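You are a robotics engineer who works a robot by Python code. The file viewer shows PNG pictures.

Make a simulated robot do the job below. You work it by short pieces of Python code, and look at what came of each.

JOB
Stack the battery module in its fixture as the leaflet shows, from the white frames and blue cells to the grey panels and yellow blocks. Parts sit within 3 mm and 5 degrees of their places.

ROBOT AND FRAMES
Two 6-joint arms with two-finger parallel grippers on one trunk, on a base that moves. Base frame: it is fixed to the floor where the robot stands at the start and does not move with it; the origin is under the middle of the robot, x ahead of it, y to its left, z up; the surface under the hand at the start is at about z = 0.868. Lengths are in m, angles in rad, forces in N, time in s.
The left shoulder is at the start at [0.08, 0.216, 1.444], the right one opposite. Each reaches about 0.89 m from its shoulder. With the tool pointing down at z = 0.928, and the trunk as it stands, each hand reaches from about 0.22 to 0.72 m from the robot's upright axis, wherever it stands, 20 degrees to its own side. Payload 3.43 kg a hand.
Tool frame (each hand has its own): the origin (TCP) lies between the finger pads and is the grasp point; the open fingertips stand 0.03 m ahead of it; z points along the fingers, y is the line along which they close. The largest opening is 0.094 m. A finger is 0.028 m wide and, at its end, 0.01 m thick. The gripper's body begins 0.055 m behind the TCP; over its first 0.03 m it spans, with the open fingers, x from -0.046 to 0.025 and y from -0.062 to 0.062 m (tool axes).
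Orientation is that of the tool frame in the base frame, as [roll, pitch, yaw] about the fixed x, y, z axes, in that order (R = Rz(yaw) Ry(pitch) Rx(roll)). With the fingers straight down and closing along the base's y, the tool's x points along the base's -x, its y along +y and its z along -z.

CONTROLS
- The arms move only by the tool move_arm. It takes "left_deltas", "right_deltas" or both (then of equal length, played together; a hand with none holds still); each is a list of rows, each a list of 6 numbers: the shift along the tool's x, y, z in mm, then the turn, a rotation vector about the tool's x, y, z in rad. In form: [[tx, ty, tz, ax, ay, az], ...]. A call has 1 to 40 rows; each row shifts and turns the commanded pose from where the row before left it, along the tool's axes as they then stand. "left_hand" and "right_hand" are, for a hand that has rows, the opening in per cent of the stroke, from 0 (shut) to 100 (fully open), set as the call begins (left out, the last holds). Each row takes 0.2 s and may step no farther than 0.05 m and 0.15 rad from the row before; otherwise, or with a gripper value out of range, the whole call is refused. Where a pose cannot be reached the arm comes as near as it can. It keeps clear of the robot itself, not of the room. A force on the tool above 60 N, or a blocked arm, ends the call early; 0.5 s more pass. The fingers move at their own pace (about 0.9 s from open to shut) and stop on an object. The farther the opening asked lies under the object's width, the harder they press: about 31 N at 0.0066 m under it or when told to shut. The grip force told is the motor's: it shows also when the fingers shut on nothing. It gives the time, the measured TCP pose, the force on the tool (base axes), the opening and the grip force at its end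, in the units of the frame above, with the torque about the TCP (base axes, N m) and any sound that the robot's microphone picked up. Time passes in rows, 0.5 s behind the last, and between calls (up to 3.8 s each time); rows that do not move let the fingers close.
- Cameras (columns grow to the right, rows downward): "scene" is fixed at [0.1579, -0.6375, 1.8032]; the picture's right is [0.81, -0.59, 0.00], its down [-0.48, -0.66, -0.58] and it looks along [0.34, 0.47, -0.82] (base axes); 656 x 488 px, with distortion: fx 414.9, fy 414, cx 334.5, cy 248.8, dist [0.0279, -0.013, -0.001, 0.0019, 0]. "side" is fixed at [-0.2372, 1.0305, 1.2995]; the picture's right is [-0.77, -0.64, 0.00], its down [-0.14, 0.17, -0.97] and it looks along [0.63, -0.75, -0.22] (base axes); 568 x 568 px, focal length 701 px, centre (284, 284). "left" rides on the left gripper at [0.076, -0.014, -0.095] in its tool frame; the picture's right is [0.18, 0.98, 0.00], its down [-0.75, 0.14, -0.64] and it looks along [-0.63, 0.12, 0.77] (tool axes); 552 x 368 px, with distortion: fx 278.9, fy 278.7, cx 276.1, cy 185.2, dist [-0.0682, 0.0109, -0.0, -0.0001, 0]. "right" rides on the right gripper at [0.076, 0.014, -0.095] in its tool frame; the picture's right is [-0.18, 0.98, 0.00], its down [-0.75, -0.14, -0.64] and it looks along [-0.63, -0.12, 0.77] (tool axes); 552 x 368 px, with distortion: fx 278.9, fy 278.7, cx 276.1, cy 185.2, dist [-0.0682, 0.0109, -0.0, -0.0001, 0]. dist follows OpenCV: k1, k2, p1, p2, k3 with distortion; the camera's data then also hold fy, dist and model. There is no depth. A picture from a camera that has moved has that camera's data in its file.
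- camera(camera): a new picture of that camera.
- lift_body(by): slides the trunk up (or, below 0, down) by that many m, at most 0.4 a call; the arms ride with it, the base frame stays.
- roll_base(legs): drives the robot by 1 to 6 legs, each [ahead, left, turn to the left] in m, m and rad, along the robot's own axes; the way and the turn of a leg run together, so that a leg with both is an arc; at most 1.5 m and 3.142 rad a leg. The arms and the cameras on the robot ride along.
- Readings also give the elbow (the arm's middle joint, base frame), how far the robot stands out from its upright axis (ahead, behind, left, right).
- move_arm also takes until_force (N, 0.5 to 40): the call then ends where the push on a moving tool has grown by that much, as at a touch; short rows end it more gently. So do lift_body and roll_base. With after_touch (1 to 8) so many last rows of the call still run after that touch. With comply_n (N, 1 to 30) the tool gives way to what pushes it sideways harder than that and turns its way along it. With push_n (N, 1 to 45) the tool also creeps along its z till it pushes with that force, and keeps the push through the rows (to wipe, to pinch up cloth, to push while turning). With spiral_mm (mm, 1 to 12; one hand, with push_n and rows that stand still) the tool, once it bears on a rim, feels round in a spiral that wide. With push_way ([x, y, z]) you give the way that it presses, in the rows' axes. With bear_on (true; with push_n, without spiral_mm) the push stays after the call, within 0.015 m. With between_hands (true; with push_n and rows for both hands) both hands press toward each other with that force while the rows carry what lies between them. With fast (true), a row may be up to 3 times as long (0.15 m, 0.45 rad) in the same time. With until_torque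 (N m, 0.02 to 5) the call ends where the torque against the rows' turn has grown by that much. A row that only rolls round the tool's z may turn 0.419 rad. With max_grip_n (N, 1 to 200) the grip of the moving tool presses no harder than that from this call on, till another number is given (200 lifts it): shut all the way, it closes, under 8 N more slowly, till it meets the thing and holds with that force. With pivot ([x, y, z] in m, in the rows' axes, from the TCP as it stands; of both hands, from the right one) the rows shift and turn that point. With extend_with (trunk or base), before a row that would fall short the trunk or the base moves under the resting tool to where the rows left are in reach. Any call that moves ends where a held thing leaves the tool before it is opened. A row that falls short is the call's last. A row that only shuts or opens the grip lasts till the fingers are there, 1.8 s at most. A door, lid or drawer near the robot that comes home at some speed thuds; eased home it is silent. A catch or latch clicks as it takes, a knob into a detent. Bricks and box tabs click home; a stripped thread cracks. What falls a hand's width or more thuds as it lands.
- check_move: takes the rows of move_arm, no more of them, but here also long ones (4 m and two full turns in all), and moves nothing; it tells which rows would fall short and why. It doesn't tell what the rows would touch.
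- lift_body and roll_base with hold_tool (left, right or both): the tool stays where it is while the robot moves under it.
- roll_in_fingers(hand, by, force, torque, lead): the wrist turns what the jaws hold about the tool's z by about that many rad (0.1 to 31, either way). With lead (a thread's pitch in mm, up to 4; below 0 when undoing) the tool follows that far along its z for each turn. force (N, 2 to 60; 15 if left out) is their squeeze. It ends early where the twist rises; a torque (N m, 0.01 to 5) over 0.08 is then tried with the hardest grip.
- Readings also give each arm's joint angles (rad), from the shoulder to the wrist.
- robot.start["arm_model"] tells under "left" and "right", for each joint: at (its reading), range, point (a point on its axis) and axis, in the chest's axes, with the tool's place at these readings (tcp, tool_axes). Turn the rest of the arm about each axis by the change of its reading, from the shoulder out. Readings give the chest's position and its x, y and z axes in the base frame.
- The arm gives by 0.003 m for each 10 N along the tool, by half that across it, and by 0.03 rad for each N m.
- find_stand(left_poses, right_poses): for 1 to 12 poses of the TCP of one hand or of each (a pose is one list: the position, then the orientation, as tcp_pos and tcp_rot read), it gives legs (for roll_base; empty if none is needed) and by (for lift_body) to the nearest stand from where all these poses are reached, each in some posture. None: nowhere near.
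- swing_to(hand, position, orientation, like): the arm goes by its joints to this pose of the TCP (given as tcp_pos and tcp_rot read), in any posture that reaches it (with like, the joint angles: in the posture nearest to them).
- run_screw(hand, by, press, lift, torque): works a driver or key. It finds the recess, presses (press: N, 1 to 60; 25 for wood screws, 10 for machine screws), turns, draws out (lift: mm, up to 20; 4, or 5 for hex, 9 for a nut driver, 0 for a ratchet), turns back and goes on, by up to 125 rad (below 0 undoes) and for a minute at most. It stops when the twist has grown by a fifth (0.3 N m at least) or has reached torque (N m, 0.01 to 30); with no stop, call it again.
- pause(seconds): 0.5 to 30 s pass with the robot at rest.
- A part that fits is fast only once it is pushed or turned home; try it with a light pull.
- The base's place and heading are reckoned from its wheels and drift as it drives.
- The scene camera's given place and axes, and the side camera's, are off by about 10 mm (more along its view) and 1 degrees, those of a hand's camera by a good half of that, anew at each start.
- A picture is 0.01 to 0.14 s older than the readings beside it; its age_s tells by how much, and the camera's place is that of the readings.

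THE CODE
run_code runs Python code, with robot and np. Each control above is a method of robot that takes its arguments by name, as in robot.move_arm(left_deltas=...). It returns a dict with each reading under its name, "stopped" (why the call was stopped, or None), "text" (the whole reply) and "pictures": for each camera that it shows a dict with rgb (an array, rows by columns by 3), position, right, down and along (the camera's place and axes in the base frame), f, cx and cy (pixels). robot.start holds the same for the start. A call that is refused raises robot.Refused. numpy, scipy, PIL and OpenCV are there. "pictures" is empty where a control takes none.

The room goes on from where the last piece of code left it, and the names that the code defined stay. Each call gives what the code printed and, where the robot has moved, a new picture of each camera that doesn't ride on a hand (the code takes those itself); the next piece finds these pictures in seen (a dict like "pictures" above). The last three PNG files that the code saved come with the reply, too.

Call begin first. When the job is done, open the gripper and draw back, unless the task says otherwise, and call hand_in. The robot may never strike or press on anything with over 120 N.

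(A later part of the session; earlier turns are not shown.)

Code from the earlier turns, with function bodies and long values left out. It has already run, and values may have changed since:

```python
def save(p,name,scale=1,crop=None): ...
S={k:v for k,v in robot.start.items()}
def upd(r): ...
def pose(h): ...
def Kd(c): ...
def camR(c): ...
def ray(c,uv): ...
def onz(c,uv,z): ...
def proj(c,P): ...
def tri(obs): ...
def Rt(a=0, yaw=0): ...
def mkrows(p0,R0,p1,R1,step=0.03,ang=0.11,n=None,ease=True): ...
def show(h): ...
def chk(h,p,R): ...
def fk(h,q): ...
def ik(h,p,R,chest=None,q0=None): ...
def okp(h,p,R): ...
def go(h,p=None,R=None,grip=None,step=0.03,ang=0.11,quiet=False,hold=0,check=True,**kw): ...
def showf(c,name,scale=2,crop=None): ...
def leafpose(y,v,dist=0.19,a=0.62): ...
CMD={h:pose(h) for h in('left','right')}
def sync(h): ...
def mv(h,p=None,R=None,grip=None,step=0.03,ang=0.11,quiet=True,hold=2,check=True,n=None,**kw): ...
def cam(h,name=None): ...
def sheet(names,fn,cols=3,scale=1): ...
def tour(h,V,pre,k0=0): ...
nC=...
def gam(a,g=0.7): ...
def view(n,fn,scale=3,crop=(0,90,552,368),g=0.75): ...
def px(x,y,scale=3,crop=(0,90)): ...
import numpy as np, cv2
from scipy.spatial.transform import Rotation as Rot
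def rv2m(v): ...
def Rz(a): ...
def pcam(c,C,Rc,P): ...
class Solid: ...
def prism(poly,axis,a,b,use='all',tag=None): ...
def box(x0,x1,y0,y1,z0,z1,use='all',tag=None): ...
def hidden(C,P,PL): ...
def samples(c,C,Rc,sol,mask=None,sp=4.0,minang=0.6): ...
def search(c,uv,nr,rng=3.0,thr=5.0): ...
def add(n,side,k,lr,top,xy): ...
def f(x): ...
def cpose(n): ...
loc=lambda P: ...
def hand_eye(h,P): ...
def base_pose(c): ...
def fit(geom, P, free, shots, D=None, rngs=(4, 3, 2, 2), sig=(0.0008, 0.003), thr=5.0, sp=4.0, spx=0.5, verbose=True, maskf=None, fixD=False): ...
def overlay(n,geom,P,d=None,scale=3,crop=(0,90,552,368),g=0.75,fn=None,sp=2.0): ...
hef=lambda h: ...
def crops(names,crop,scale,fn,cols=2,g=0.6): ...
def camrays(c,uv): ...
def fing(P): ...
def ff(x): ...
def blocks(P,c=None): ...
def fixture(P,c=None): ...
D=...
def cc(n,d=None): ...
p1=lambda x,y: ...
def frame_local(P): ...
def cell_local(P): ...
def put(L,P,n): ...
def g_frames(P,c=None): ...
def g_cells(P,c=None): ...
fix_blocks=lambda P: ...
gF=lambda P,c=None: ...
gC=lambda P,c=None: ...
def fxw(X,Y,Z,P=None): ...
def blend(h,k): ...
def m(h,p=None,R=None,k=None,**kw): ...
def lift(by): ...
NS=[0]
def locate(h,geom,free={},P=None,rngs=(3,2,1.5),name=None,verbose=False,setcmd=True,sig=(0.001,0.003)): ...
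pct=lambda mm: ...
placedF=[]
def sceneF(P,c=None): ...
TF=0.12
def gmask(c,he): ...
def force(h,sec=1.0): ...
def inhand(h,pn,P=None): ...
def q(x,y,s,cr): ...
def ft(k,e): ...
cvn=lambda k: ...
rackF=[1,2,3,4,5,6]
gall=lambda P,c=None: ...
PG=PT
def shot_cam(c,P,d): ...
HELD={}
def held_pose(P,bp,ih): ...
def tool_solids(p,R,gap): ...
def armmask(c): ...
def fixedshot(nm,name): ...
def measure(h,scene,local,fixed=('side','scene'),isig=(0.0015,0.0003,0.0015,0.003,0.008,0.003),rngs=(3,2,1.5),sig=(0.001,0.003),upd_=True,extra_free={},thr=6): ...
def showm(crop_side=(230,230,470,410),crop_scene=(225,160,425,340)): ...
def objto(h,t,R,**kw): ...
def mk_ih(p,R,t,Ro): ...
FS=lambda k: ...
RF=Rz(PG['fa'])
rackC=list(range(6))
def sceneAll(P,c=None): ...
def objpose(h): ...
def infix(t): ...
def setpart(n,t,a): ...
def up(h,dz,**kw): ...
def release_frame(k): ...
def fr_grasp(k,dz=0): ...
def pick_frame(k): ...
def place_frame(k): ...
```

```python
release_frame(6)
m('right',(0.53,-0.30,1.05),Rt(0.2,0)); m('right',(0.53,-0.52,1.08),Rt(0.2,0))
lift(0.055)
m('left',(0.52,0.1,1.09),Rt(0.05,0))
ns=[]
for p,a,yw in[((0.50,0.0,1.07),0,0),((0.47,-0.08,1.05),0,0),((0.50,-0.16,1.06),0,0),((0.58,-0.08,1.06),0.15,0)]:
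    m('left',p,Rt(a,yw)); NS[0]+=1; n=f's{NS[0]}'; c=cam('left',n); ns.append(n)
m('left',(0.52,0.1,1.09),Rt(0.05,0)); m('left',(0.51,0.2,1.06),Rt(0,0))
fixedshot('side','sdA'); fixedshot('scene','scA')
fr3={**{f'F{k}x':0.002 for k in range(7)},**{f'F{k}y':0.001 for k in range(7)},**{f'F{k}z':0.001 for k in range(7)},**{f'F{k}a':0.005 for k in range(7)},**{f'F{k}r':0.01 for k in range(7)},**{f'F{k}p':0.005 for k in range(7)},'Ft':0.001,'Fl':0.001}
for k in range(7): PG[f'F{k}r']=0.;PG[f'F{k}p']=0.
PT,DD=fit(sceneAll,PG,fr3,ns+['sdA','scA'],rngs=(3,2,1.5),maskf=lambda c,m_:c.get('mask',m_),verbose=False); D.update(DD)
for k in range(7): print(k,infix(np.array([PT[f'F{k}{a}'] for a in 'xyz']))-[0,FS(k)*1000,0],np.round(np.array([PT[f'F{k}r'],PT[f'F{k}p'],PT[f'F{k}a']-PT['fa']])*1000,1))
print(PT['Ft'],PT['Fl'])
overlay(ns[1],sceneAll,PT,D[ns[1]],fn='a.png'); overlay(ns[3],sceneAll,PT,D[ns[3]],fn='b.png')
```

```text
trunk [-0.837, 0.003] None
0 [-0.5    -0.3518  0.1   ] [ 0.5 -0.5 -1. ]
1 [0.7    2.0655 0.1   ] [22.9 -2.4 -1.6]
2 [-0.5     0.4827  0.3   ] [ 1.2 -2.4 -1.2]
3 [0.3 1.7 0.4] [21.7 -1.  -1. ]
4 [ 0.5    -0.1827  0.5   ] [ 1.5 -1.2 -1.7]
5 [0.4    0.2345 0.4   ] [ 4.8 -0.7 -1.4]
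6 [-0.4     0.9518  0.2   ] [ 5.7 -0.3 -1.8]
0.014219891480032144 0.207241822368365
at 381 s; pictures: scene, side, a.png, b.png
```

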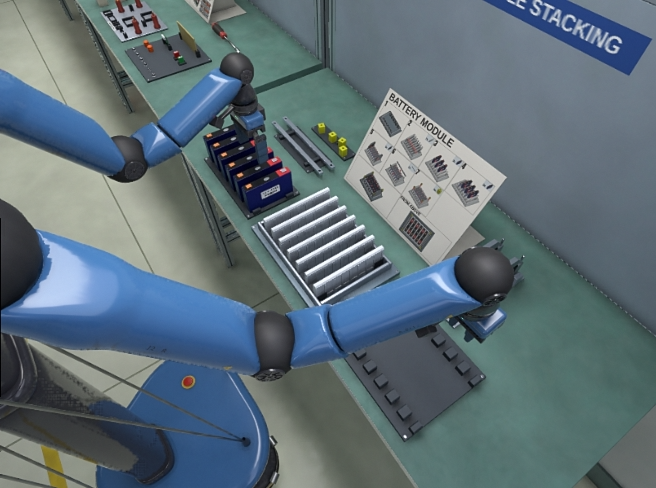

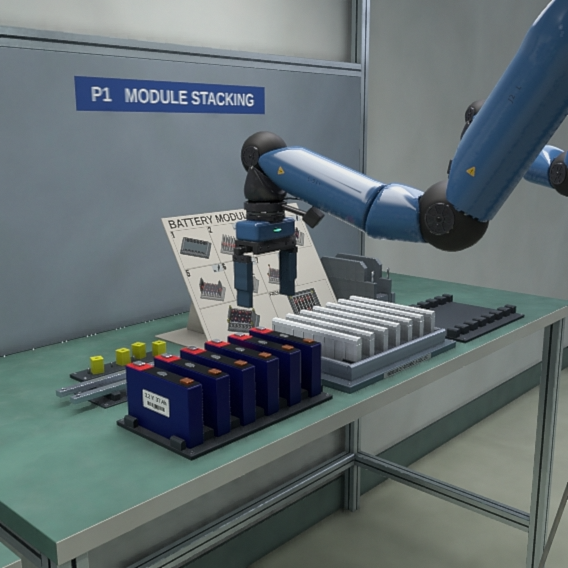

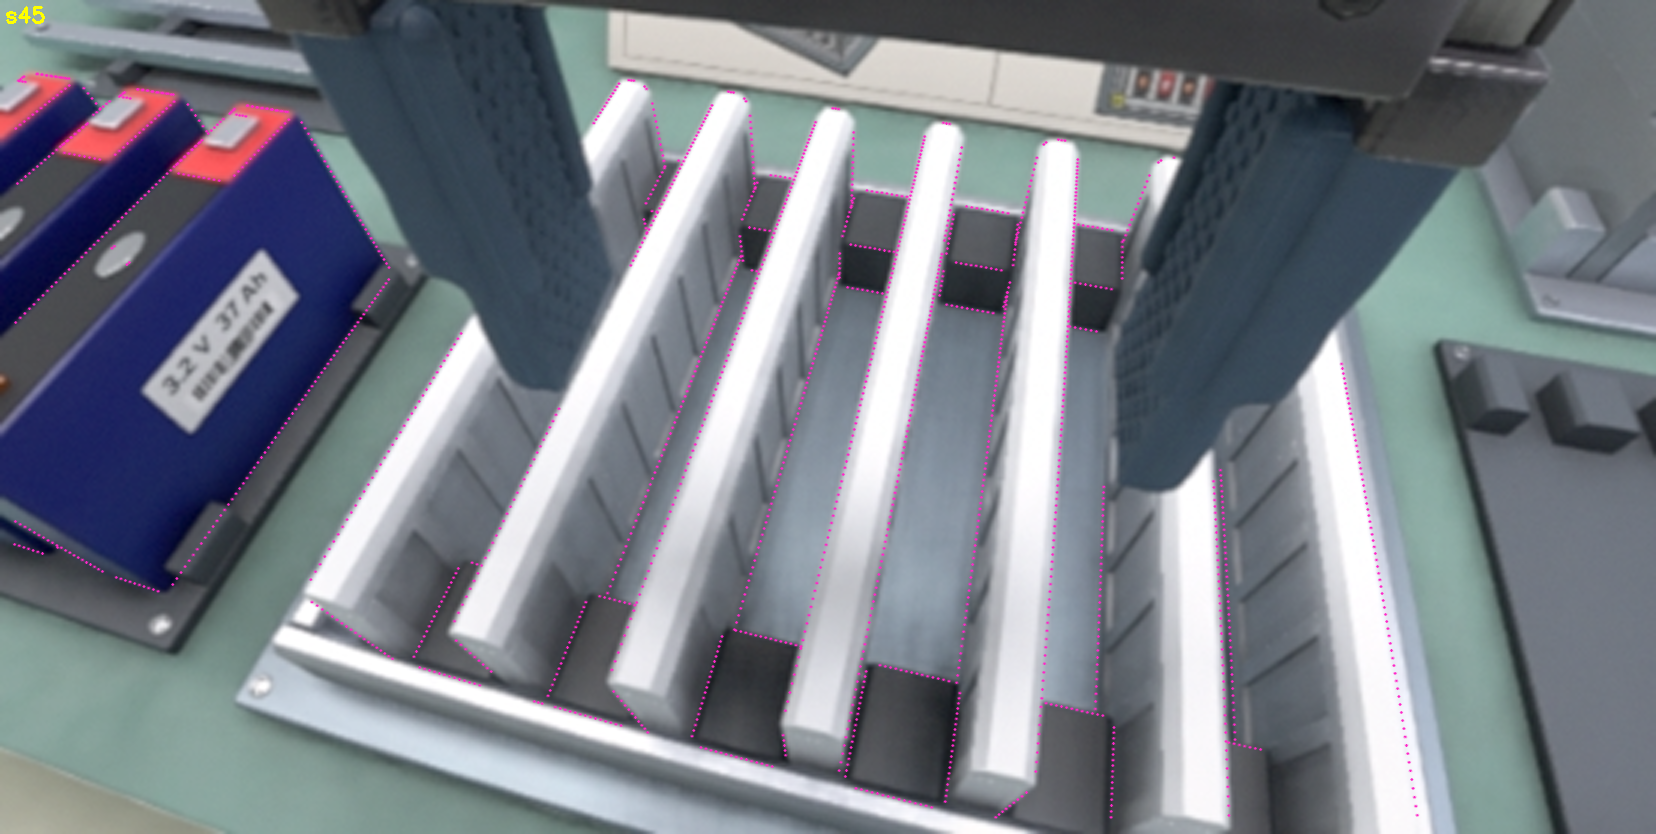

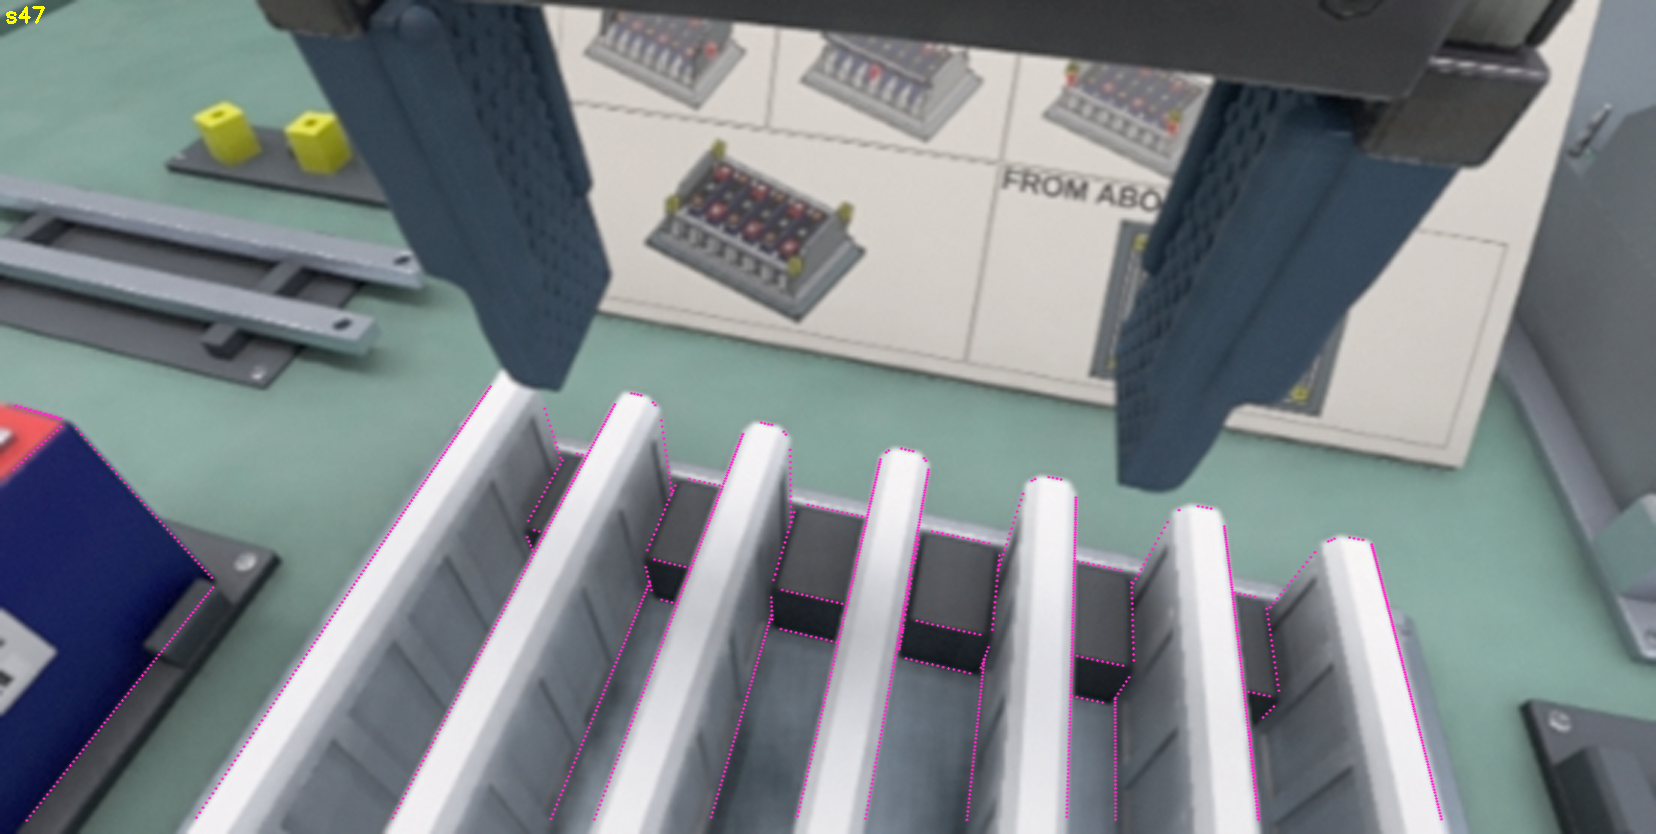

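```python
for k in range(7):
    t=np.array([PT[f'F{k}{a}'] for a in 'xyz']); t[1]-=PT[f'F{k}r']*0.06; t[2]=PG['fz']; setpart(f'F{k}',t,PT[f'F{k}a'])
PG['Ft']=0.0143; PG['Fl']=0.2075
CS=lambda j:(2.5-j)*PG['pitch']
def c_grasp(k,dz=0,flip=False): return np.array([PG[f'C{k}x'],PG[f'C{k}y'],0.868+PG['Ch']+0.0132+dz]),Rt(0,PG[f'C{k}a']+(np.pi if flip else 0))
def pick_cell(k,flip=False):
    h='left'
    m(h,*c_grasp(k,0.055,flip),grip=pct(38),step=0.04)
    m(h,*c_grasp(k,0.035,flip))
    locate(h,sceneAll); m(h,*c_grasp(k,0.03,flip)); locate(h,sceneAll,sig=(0.0008,0.003))
    r=m(h,*c_grasp(k,0,flip),step=0.012,until_force=8)
    if r['stopped']: raise RuntimeError('touch on the way down')
    locate(h,sceneAll,sig=(0.0008,0.003)); m(h,*c_grasp(k,0,flip))
    m(h,grip=0,hold=5); show(h)
    assert 0.023<S['left_finger_gap']<0.027
    _,n=locate(h,sceneAll,sig=(0.0008,0.003)); overlay(n,sceneAll,PG,D[n],fn='c.png')
    HELD[h]=mk_ih(*CMD[h],np.array([PG[f'C{k}x'],PG[f'C{k}y'],0.868]),Rz(PG[f'C{k}a'])); rackC.remove(k); print(HELD[h][0])
    up(h,0.008,step=0.004); print('F',force(h),S['left_wrist_torque']); up(h,0.02,step=0.008); show(h)
pick_cell(5)
measure('left',sceneAll,cell_local); showm((120,270,360,450),(190,90,390,270))
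```

```text
s48 loc d [ 0.7  0.8 -2.2 -1.   3.1 -0.3] vs reading [-0.9  0.5  0.1] n,med 812 0.24
  s49 loc d [-1.2 -0.3  0.5 -1.1 -1.2 -1.7] vs reading [-0.3  0.5  0.6] n,med 794 0.32
  s50 loc d [ 0.8  0.3  1.5  1.8 -2.   5.4] vs reading [-1.2 -0.6  0.7] n,med 582 0.42
left p [0.5117 0.1548 0.9718] rv(deg) [-0.03  0.   -2.61] F [0.1, -0.7, 0.4] T [0.01, 0.04, 0.02] gap 0.0261 gf 30.9 t 388.3
  s51 loc d [ 0.1 -0.2 -0.5  1.6  0.5  1. ] vs reading [-1.1  0.8 -1.2] n,med 599 0.29
[0.     0.     0.1026]
F [ 0.6  1.  -8.2] [-0.01, 0.0, 0.03]
left p [0.5092 0.1567 1.0002] rv(deg) [-0.03  0.   -2.61] F [0.0, 0.8, -8.0] T [0.02, 0.01, -0.03] gap 0.0261 gf 30.6 t 393.1
  s52 d [-1.3  0.4  1.3 -2.1  0.4 -1. ] ih [-0.2 -0.2  0.2 -4.8  2.3 -0.7] vs read [ 0.1 -0.7 -0.3] n,med 1940 0.17
     obj in fixture [-31.9 240.4  23.5] rot mrad [-5.3  2.5 -3.6]
at 393 s; pictures: scene, side, c.png, a.png, b.png
```

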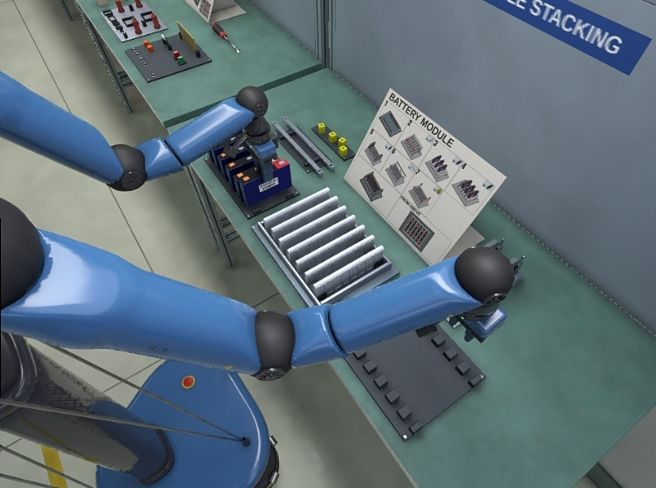

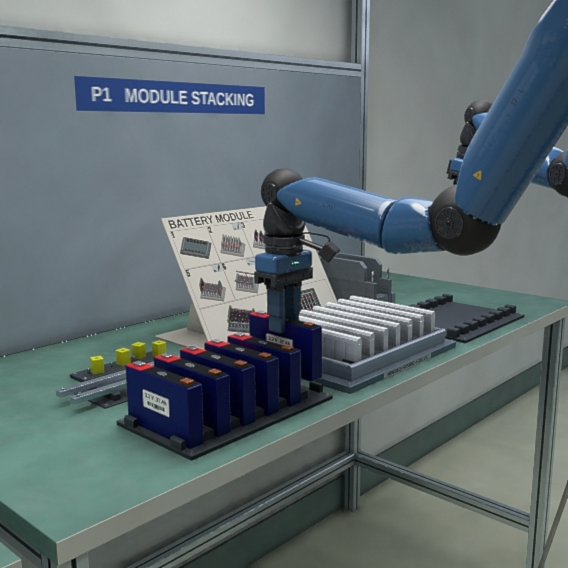

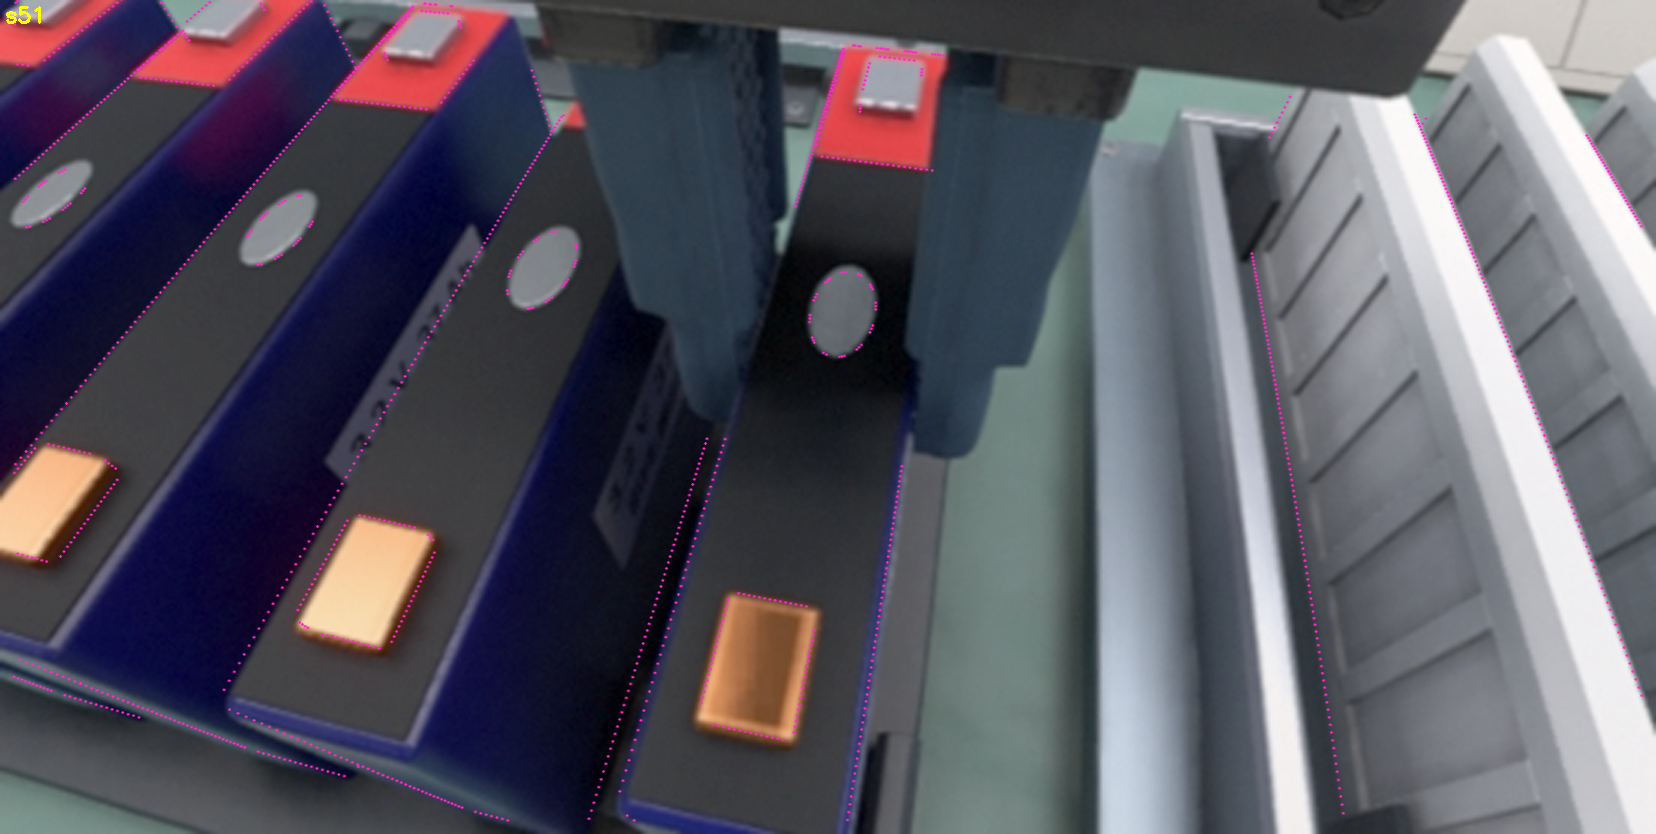

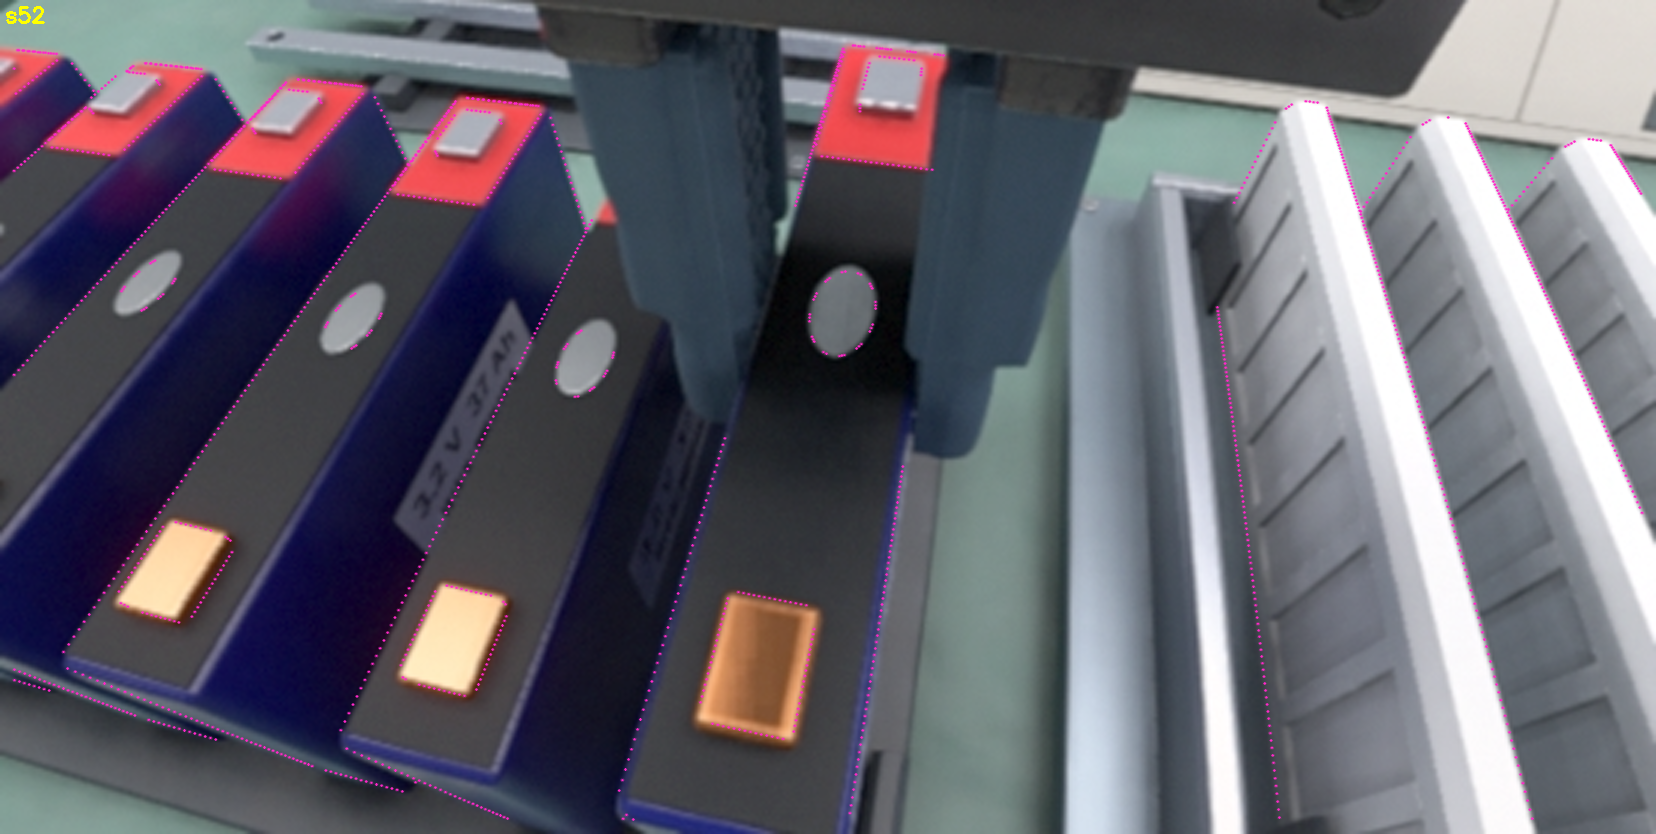

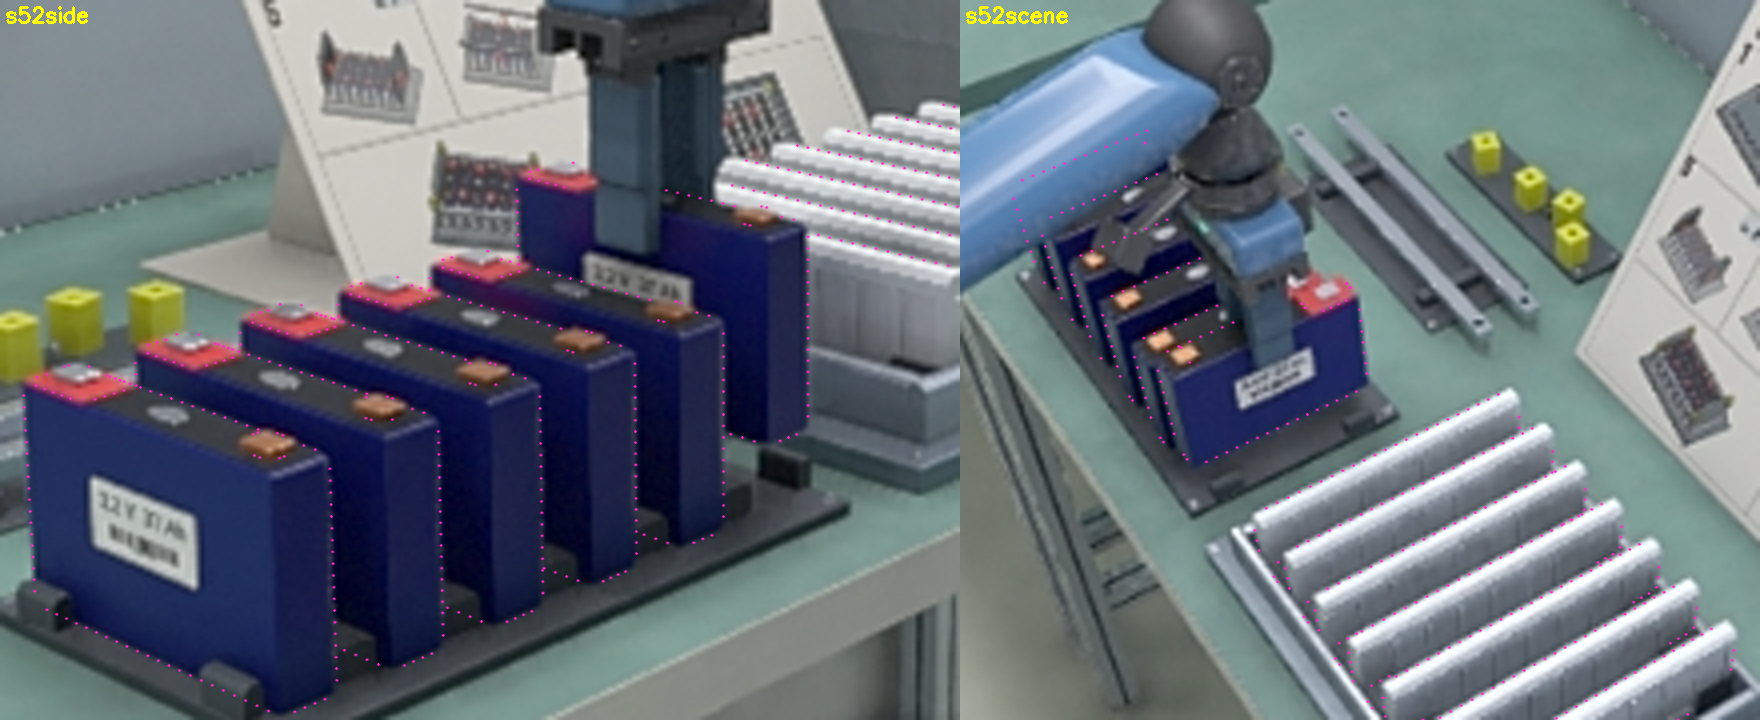

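```python
def cell_local(P):
    w=P['Ct']/2; l=P['Cl']/2; H=P['Ch']; c=0.001
    L=[prism([(-w+c,0),(w-c,0),(w,c),(w,H-c),(w-c,H),(-w+c,H),(-w,H-c),(-w,c)],0,-l,l,use='sil',tag='cell')]
    L.append(box(P['Cr0'],P['Cr1'],-P['Crw'],P['Crw'],H,H+0.0003,use='sil',tag='red'))
    for s in(1,-1): L.append(box(s*(P['Cp']-P['Cpl']),s*(P['Cp']+P['Cpl']),-P['Cpw'],P['Cpw'],H+P['Cph']-0.0005,H+P['Cph'],use='sil',tag='term'))
    a=np.linspace(0,2*np.pi,10,endpoint=False)
    L.append(prism(np.c_[P['Cva']*np.cos(a),P['Cvb']*np.sin(a)],2,H,H+0.0003,use='sil',tag='vent'))
    return L
PG.update(Ct=0.0262,Cl=0.147,Cph=0.004,Cpl=0.008,Cpw=0.0058,Cva=0.01)
gC2=lambda P,c=None:g_cells(P)+fix_blocks(P)
fc3={**{f'C{k}{a}':0.001 for k in range(6) for a in 'xy'},**{k:0.001 for k in 'Ct Ch Cl Cr0 Cr1 Crw Cp Cpl Cpw Cva Cvb Cph'.split()}}
PT,DD=fit(gC2,PG,fc3,nC+['s48','s49','s50','L0','L1','L11','R1'],D,rngs=(2,1.5,1.5),sp=3); D.update(DD); PG=PT
HELD['left']=mk_ih(np.zeros(3),np.eye(3),*HELD['left'])
ISC=(0.0015,0.0003,0.0015,0.0015,0.008,0.002); ISC2=(0.0005,0.0002,0.0005,0.0007,0.004,0.001)
up('left',0.062,step=0.015)
objto('left',fxw(0,CS(4),0.088),RF,step=0.025)
objto('left',fxw(0,CS(4),0.077),RF,step=0.01)
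measure('left',sceneAll,cell_local,isig=ISC); showm()
```

```text
n 9089 med|r| 0.227
C0x=521.34(0.11); C0y=414.56(0.24); C1x=519.16(0.10); C1y=362.86(0.20); C2x=516.96(0.09); C2y=311.11(0.16); C3x=514.77(0.08); C3y=259.24(0.13); C4x=512.51(0.07); C4y=207.40(0.11); C5x=510.27(0.07); C5y=155.65(0.08); Ct=25.72(0.03); Ch=90.59(0.08); Cl=145.73(0.11); Cr0=35.99(0.04); Cr1=72.35(0.06); Crw=12.19(0.02); Cp=55.78(0.04); Cpl=7.39(0.02); Cpw=5.63(0.01); Cva=9.27(0.07); Cvb=5.38(0.03); Cph=3.94(0.03)
  s53 d [-0.6  0.8 -0.3  3.3  4.  -2.2] ih [-0.   0.1 -0.2 -0.7 -1.3  0.6] vs read [-0.6 -0.3 -0.3] n,med 1614 0.17
     obj in fixture [ -1.1 -61.1  76.5] rot mrad [ 2.4  2.8 -1.6]
at 400 s; pictures: scene, side, a.png, b.png
```

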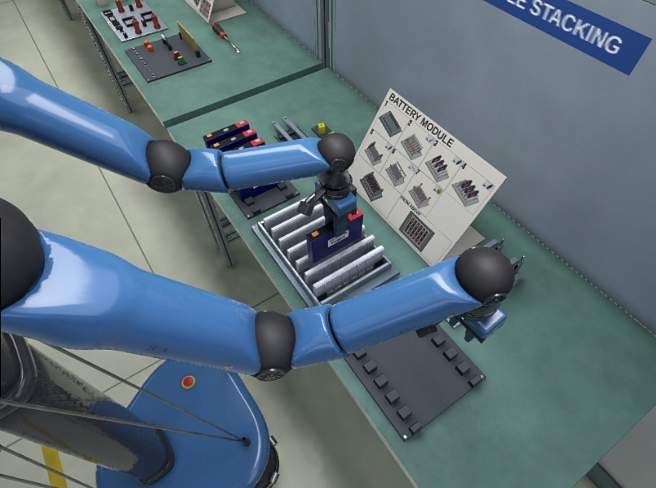

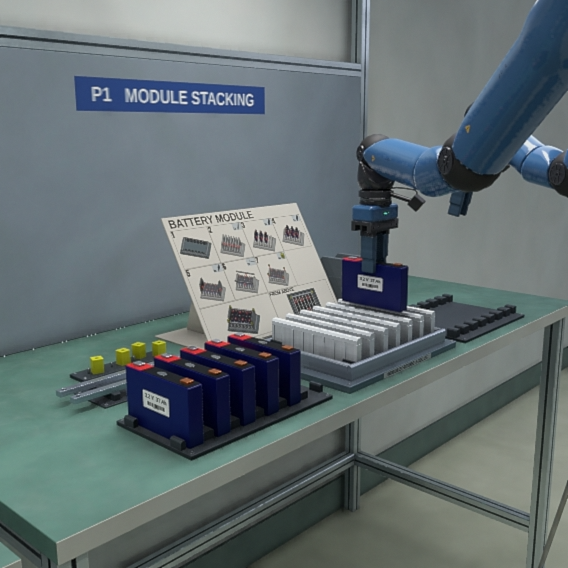

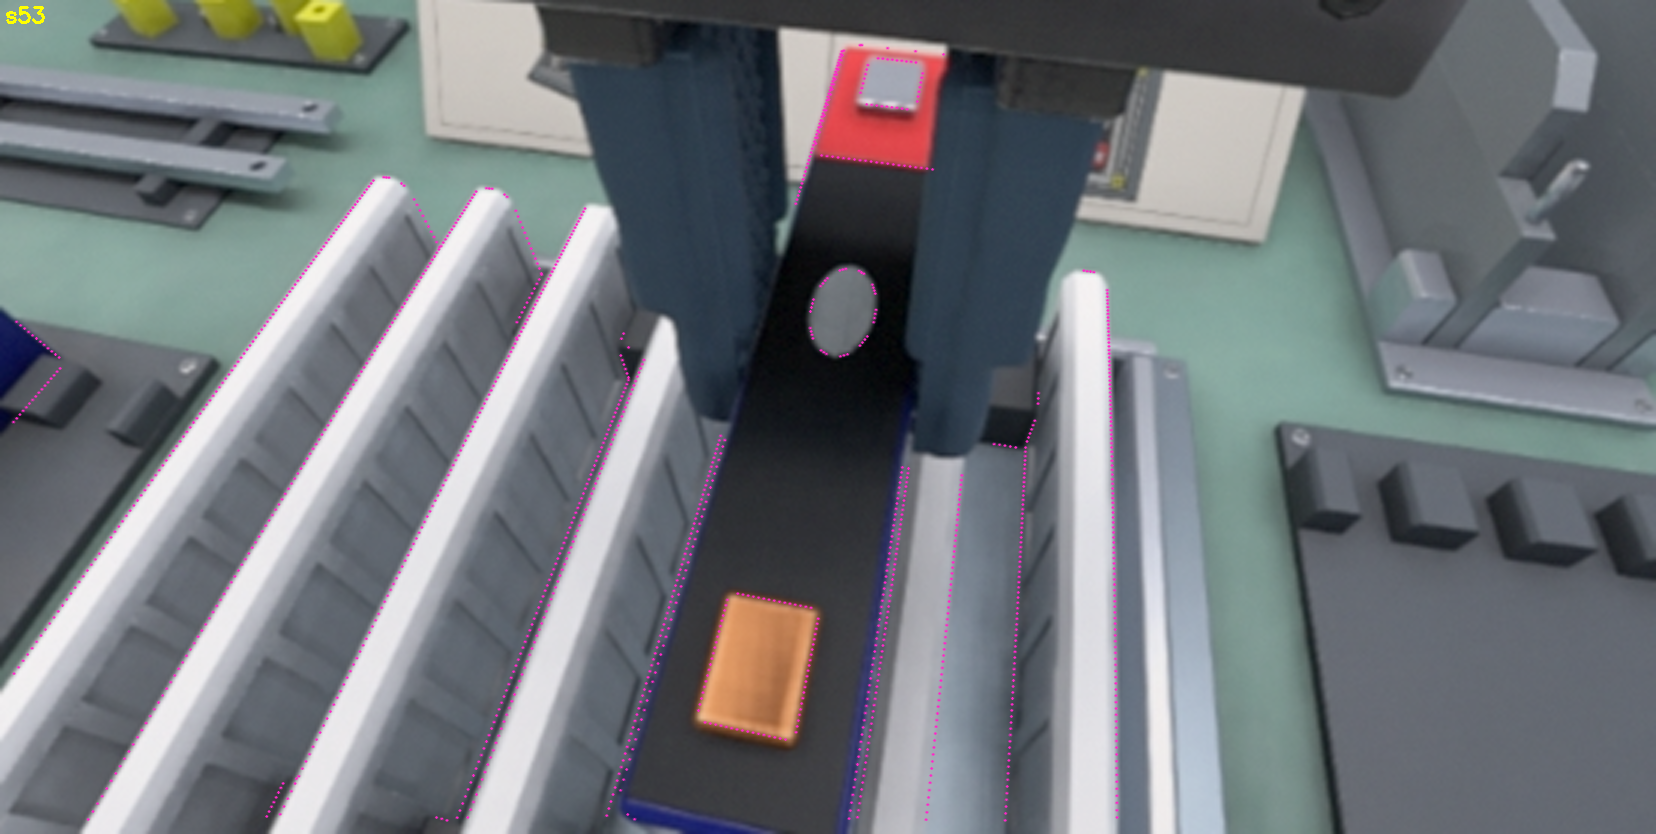

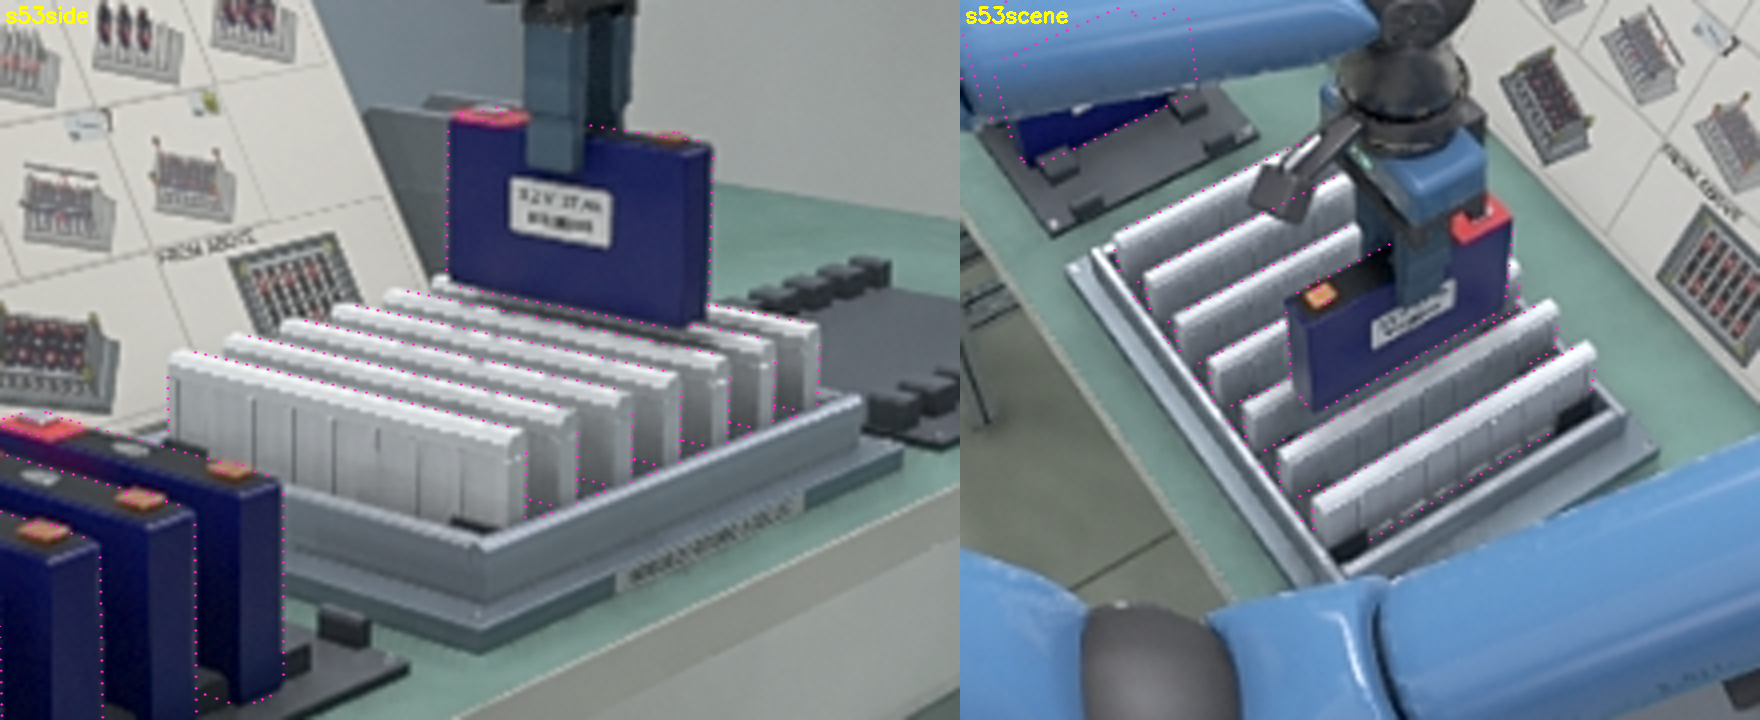

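```python
def insert_cell(j,Ro):
    h='left'; Y=CS(j)
    objto(h,fxw(0,Y,0.074),Ro)
    for i in range(3):
        t,R=measure(h,sceneAll,cell_local,isig=ISC2)
        e=infix(t)-[0,Y*1000,0]; rv=Rot.from_matrix(R@Ro.T).as_rotvec()
        if abs(e[0])<1.2 and abs(e[1])+abs(rv[2])*73<1.0: break
        objto(h,fxw(0,Y,0.074),Ro)
    r=objto(h,fxw(0,Y,0.033),Ro,step=0.005,until_force=7); show(h)
    t,R=measure(h,sceneAll,cell_local,isig=ISC2)
    if r['stopped']: showm(); raise RuntimeError('touch above the blocks')
    r=objto(h,fxw(0,Y,0.031),Ro)
    r=objto(h,fxw(0,Y,-0.006),Ro,step=0.004,until_force=9); show(h)
    t,R=measure(h,sceneAll,cell_local,isig=ISC2)
    if infix(t)[2]>1.8: showm(); raise RuntimeError('not down')
    return t,R
t,R=insert_cell(4,RF); showm()
```

```text
s54 d [ 1.3 -0.3  0.6  1.3  2.  -2.1] ih [ 0.2 -0.  -0.1 -0.4 -1.6  0.2] vs read [-0.2  0.  -0.3] n,med 1601 0.17
     obj in fixture [  1.3 -62.4  74.5] rot mrad [ 0.8  0.5 -1.9]
  s55 d [-1.2 -0.6 -0.1 -1.5 -3.3  3.3] ih [ 0.2 -0.  -0.1 -0.3 -1.7  0. ] vs read [0.  0.8 0.2] n,med 1585 0.17
     obj in fixture [ -0.6 -63.   73.8] rot mrad [-1.6 -5.1  3.4]
left p [ 0.5285 -0.1475  1.0103] rv(deg) [-0.15 -0.17 -2.33] F [0.3, 0.1, -8.3] T [0.0, -0.03, -0.02] gap 0.0261 gf 30.4 t 403.9
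  s56 d [ 0.7  0.9  0.3 -2.9 -3.9  3.3] ih [ 0.4  0.  -0.3 -0.  -3.5 -0.7] vs read [ 0.   0.2 -0.2] n,med 1578 0.16
     obj in fixture [  1.5 -61.6  33. ] rot mrad [-2.7 -7.5  2.7]
STOPPED: stopped in row 13 (left hand): the force on the tool changed by as much as was asked; the commanded pose now lies on the row's line, as far along as the tool got
left p [ 0.5271 -0.1494  0.9766] rv(deg) [ 0.44  0.28 -2.79] F [0.4, 0.5, -7.4] T [0.0, -0.01, 0.02] gap 0.0261 gf 31.2 t 407.6
  s57 d [ 1.3  0.2  0.   1.4 -2.  -0.3] ih [ 0.3  0.  -0.1 -0.1 -3.  -0.7] vs read [1.3 0.2 0. ] n,med 1577 0.16
     obj in fixture [  1.3 -62.4  -0.6] rot mrad [ 7.5 -6.3 -6.2]
at 408 s; pictures: scene, side, a.png, b.png
```

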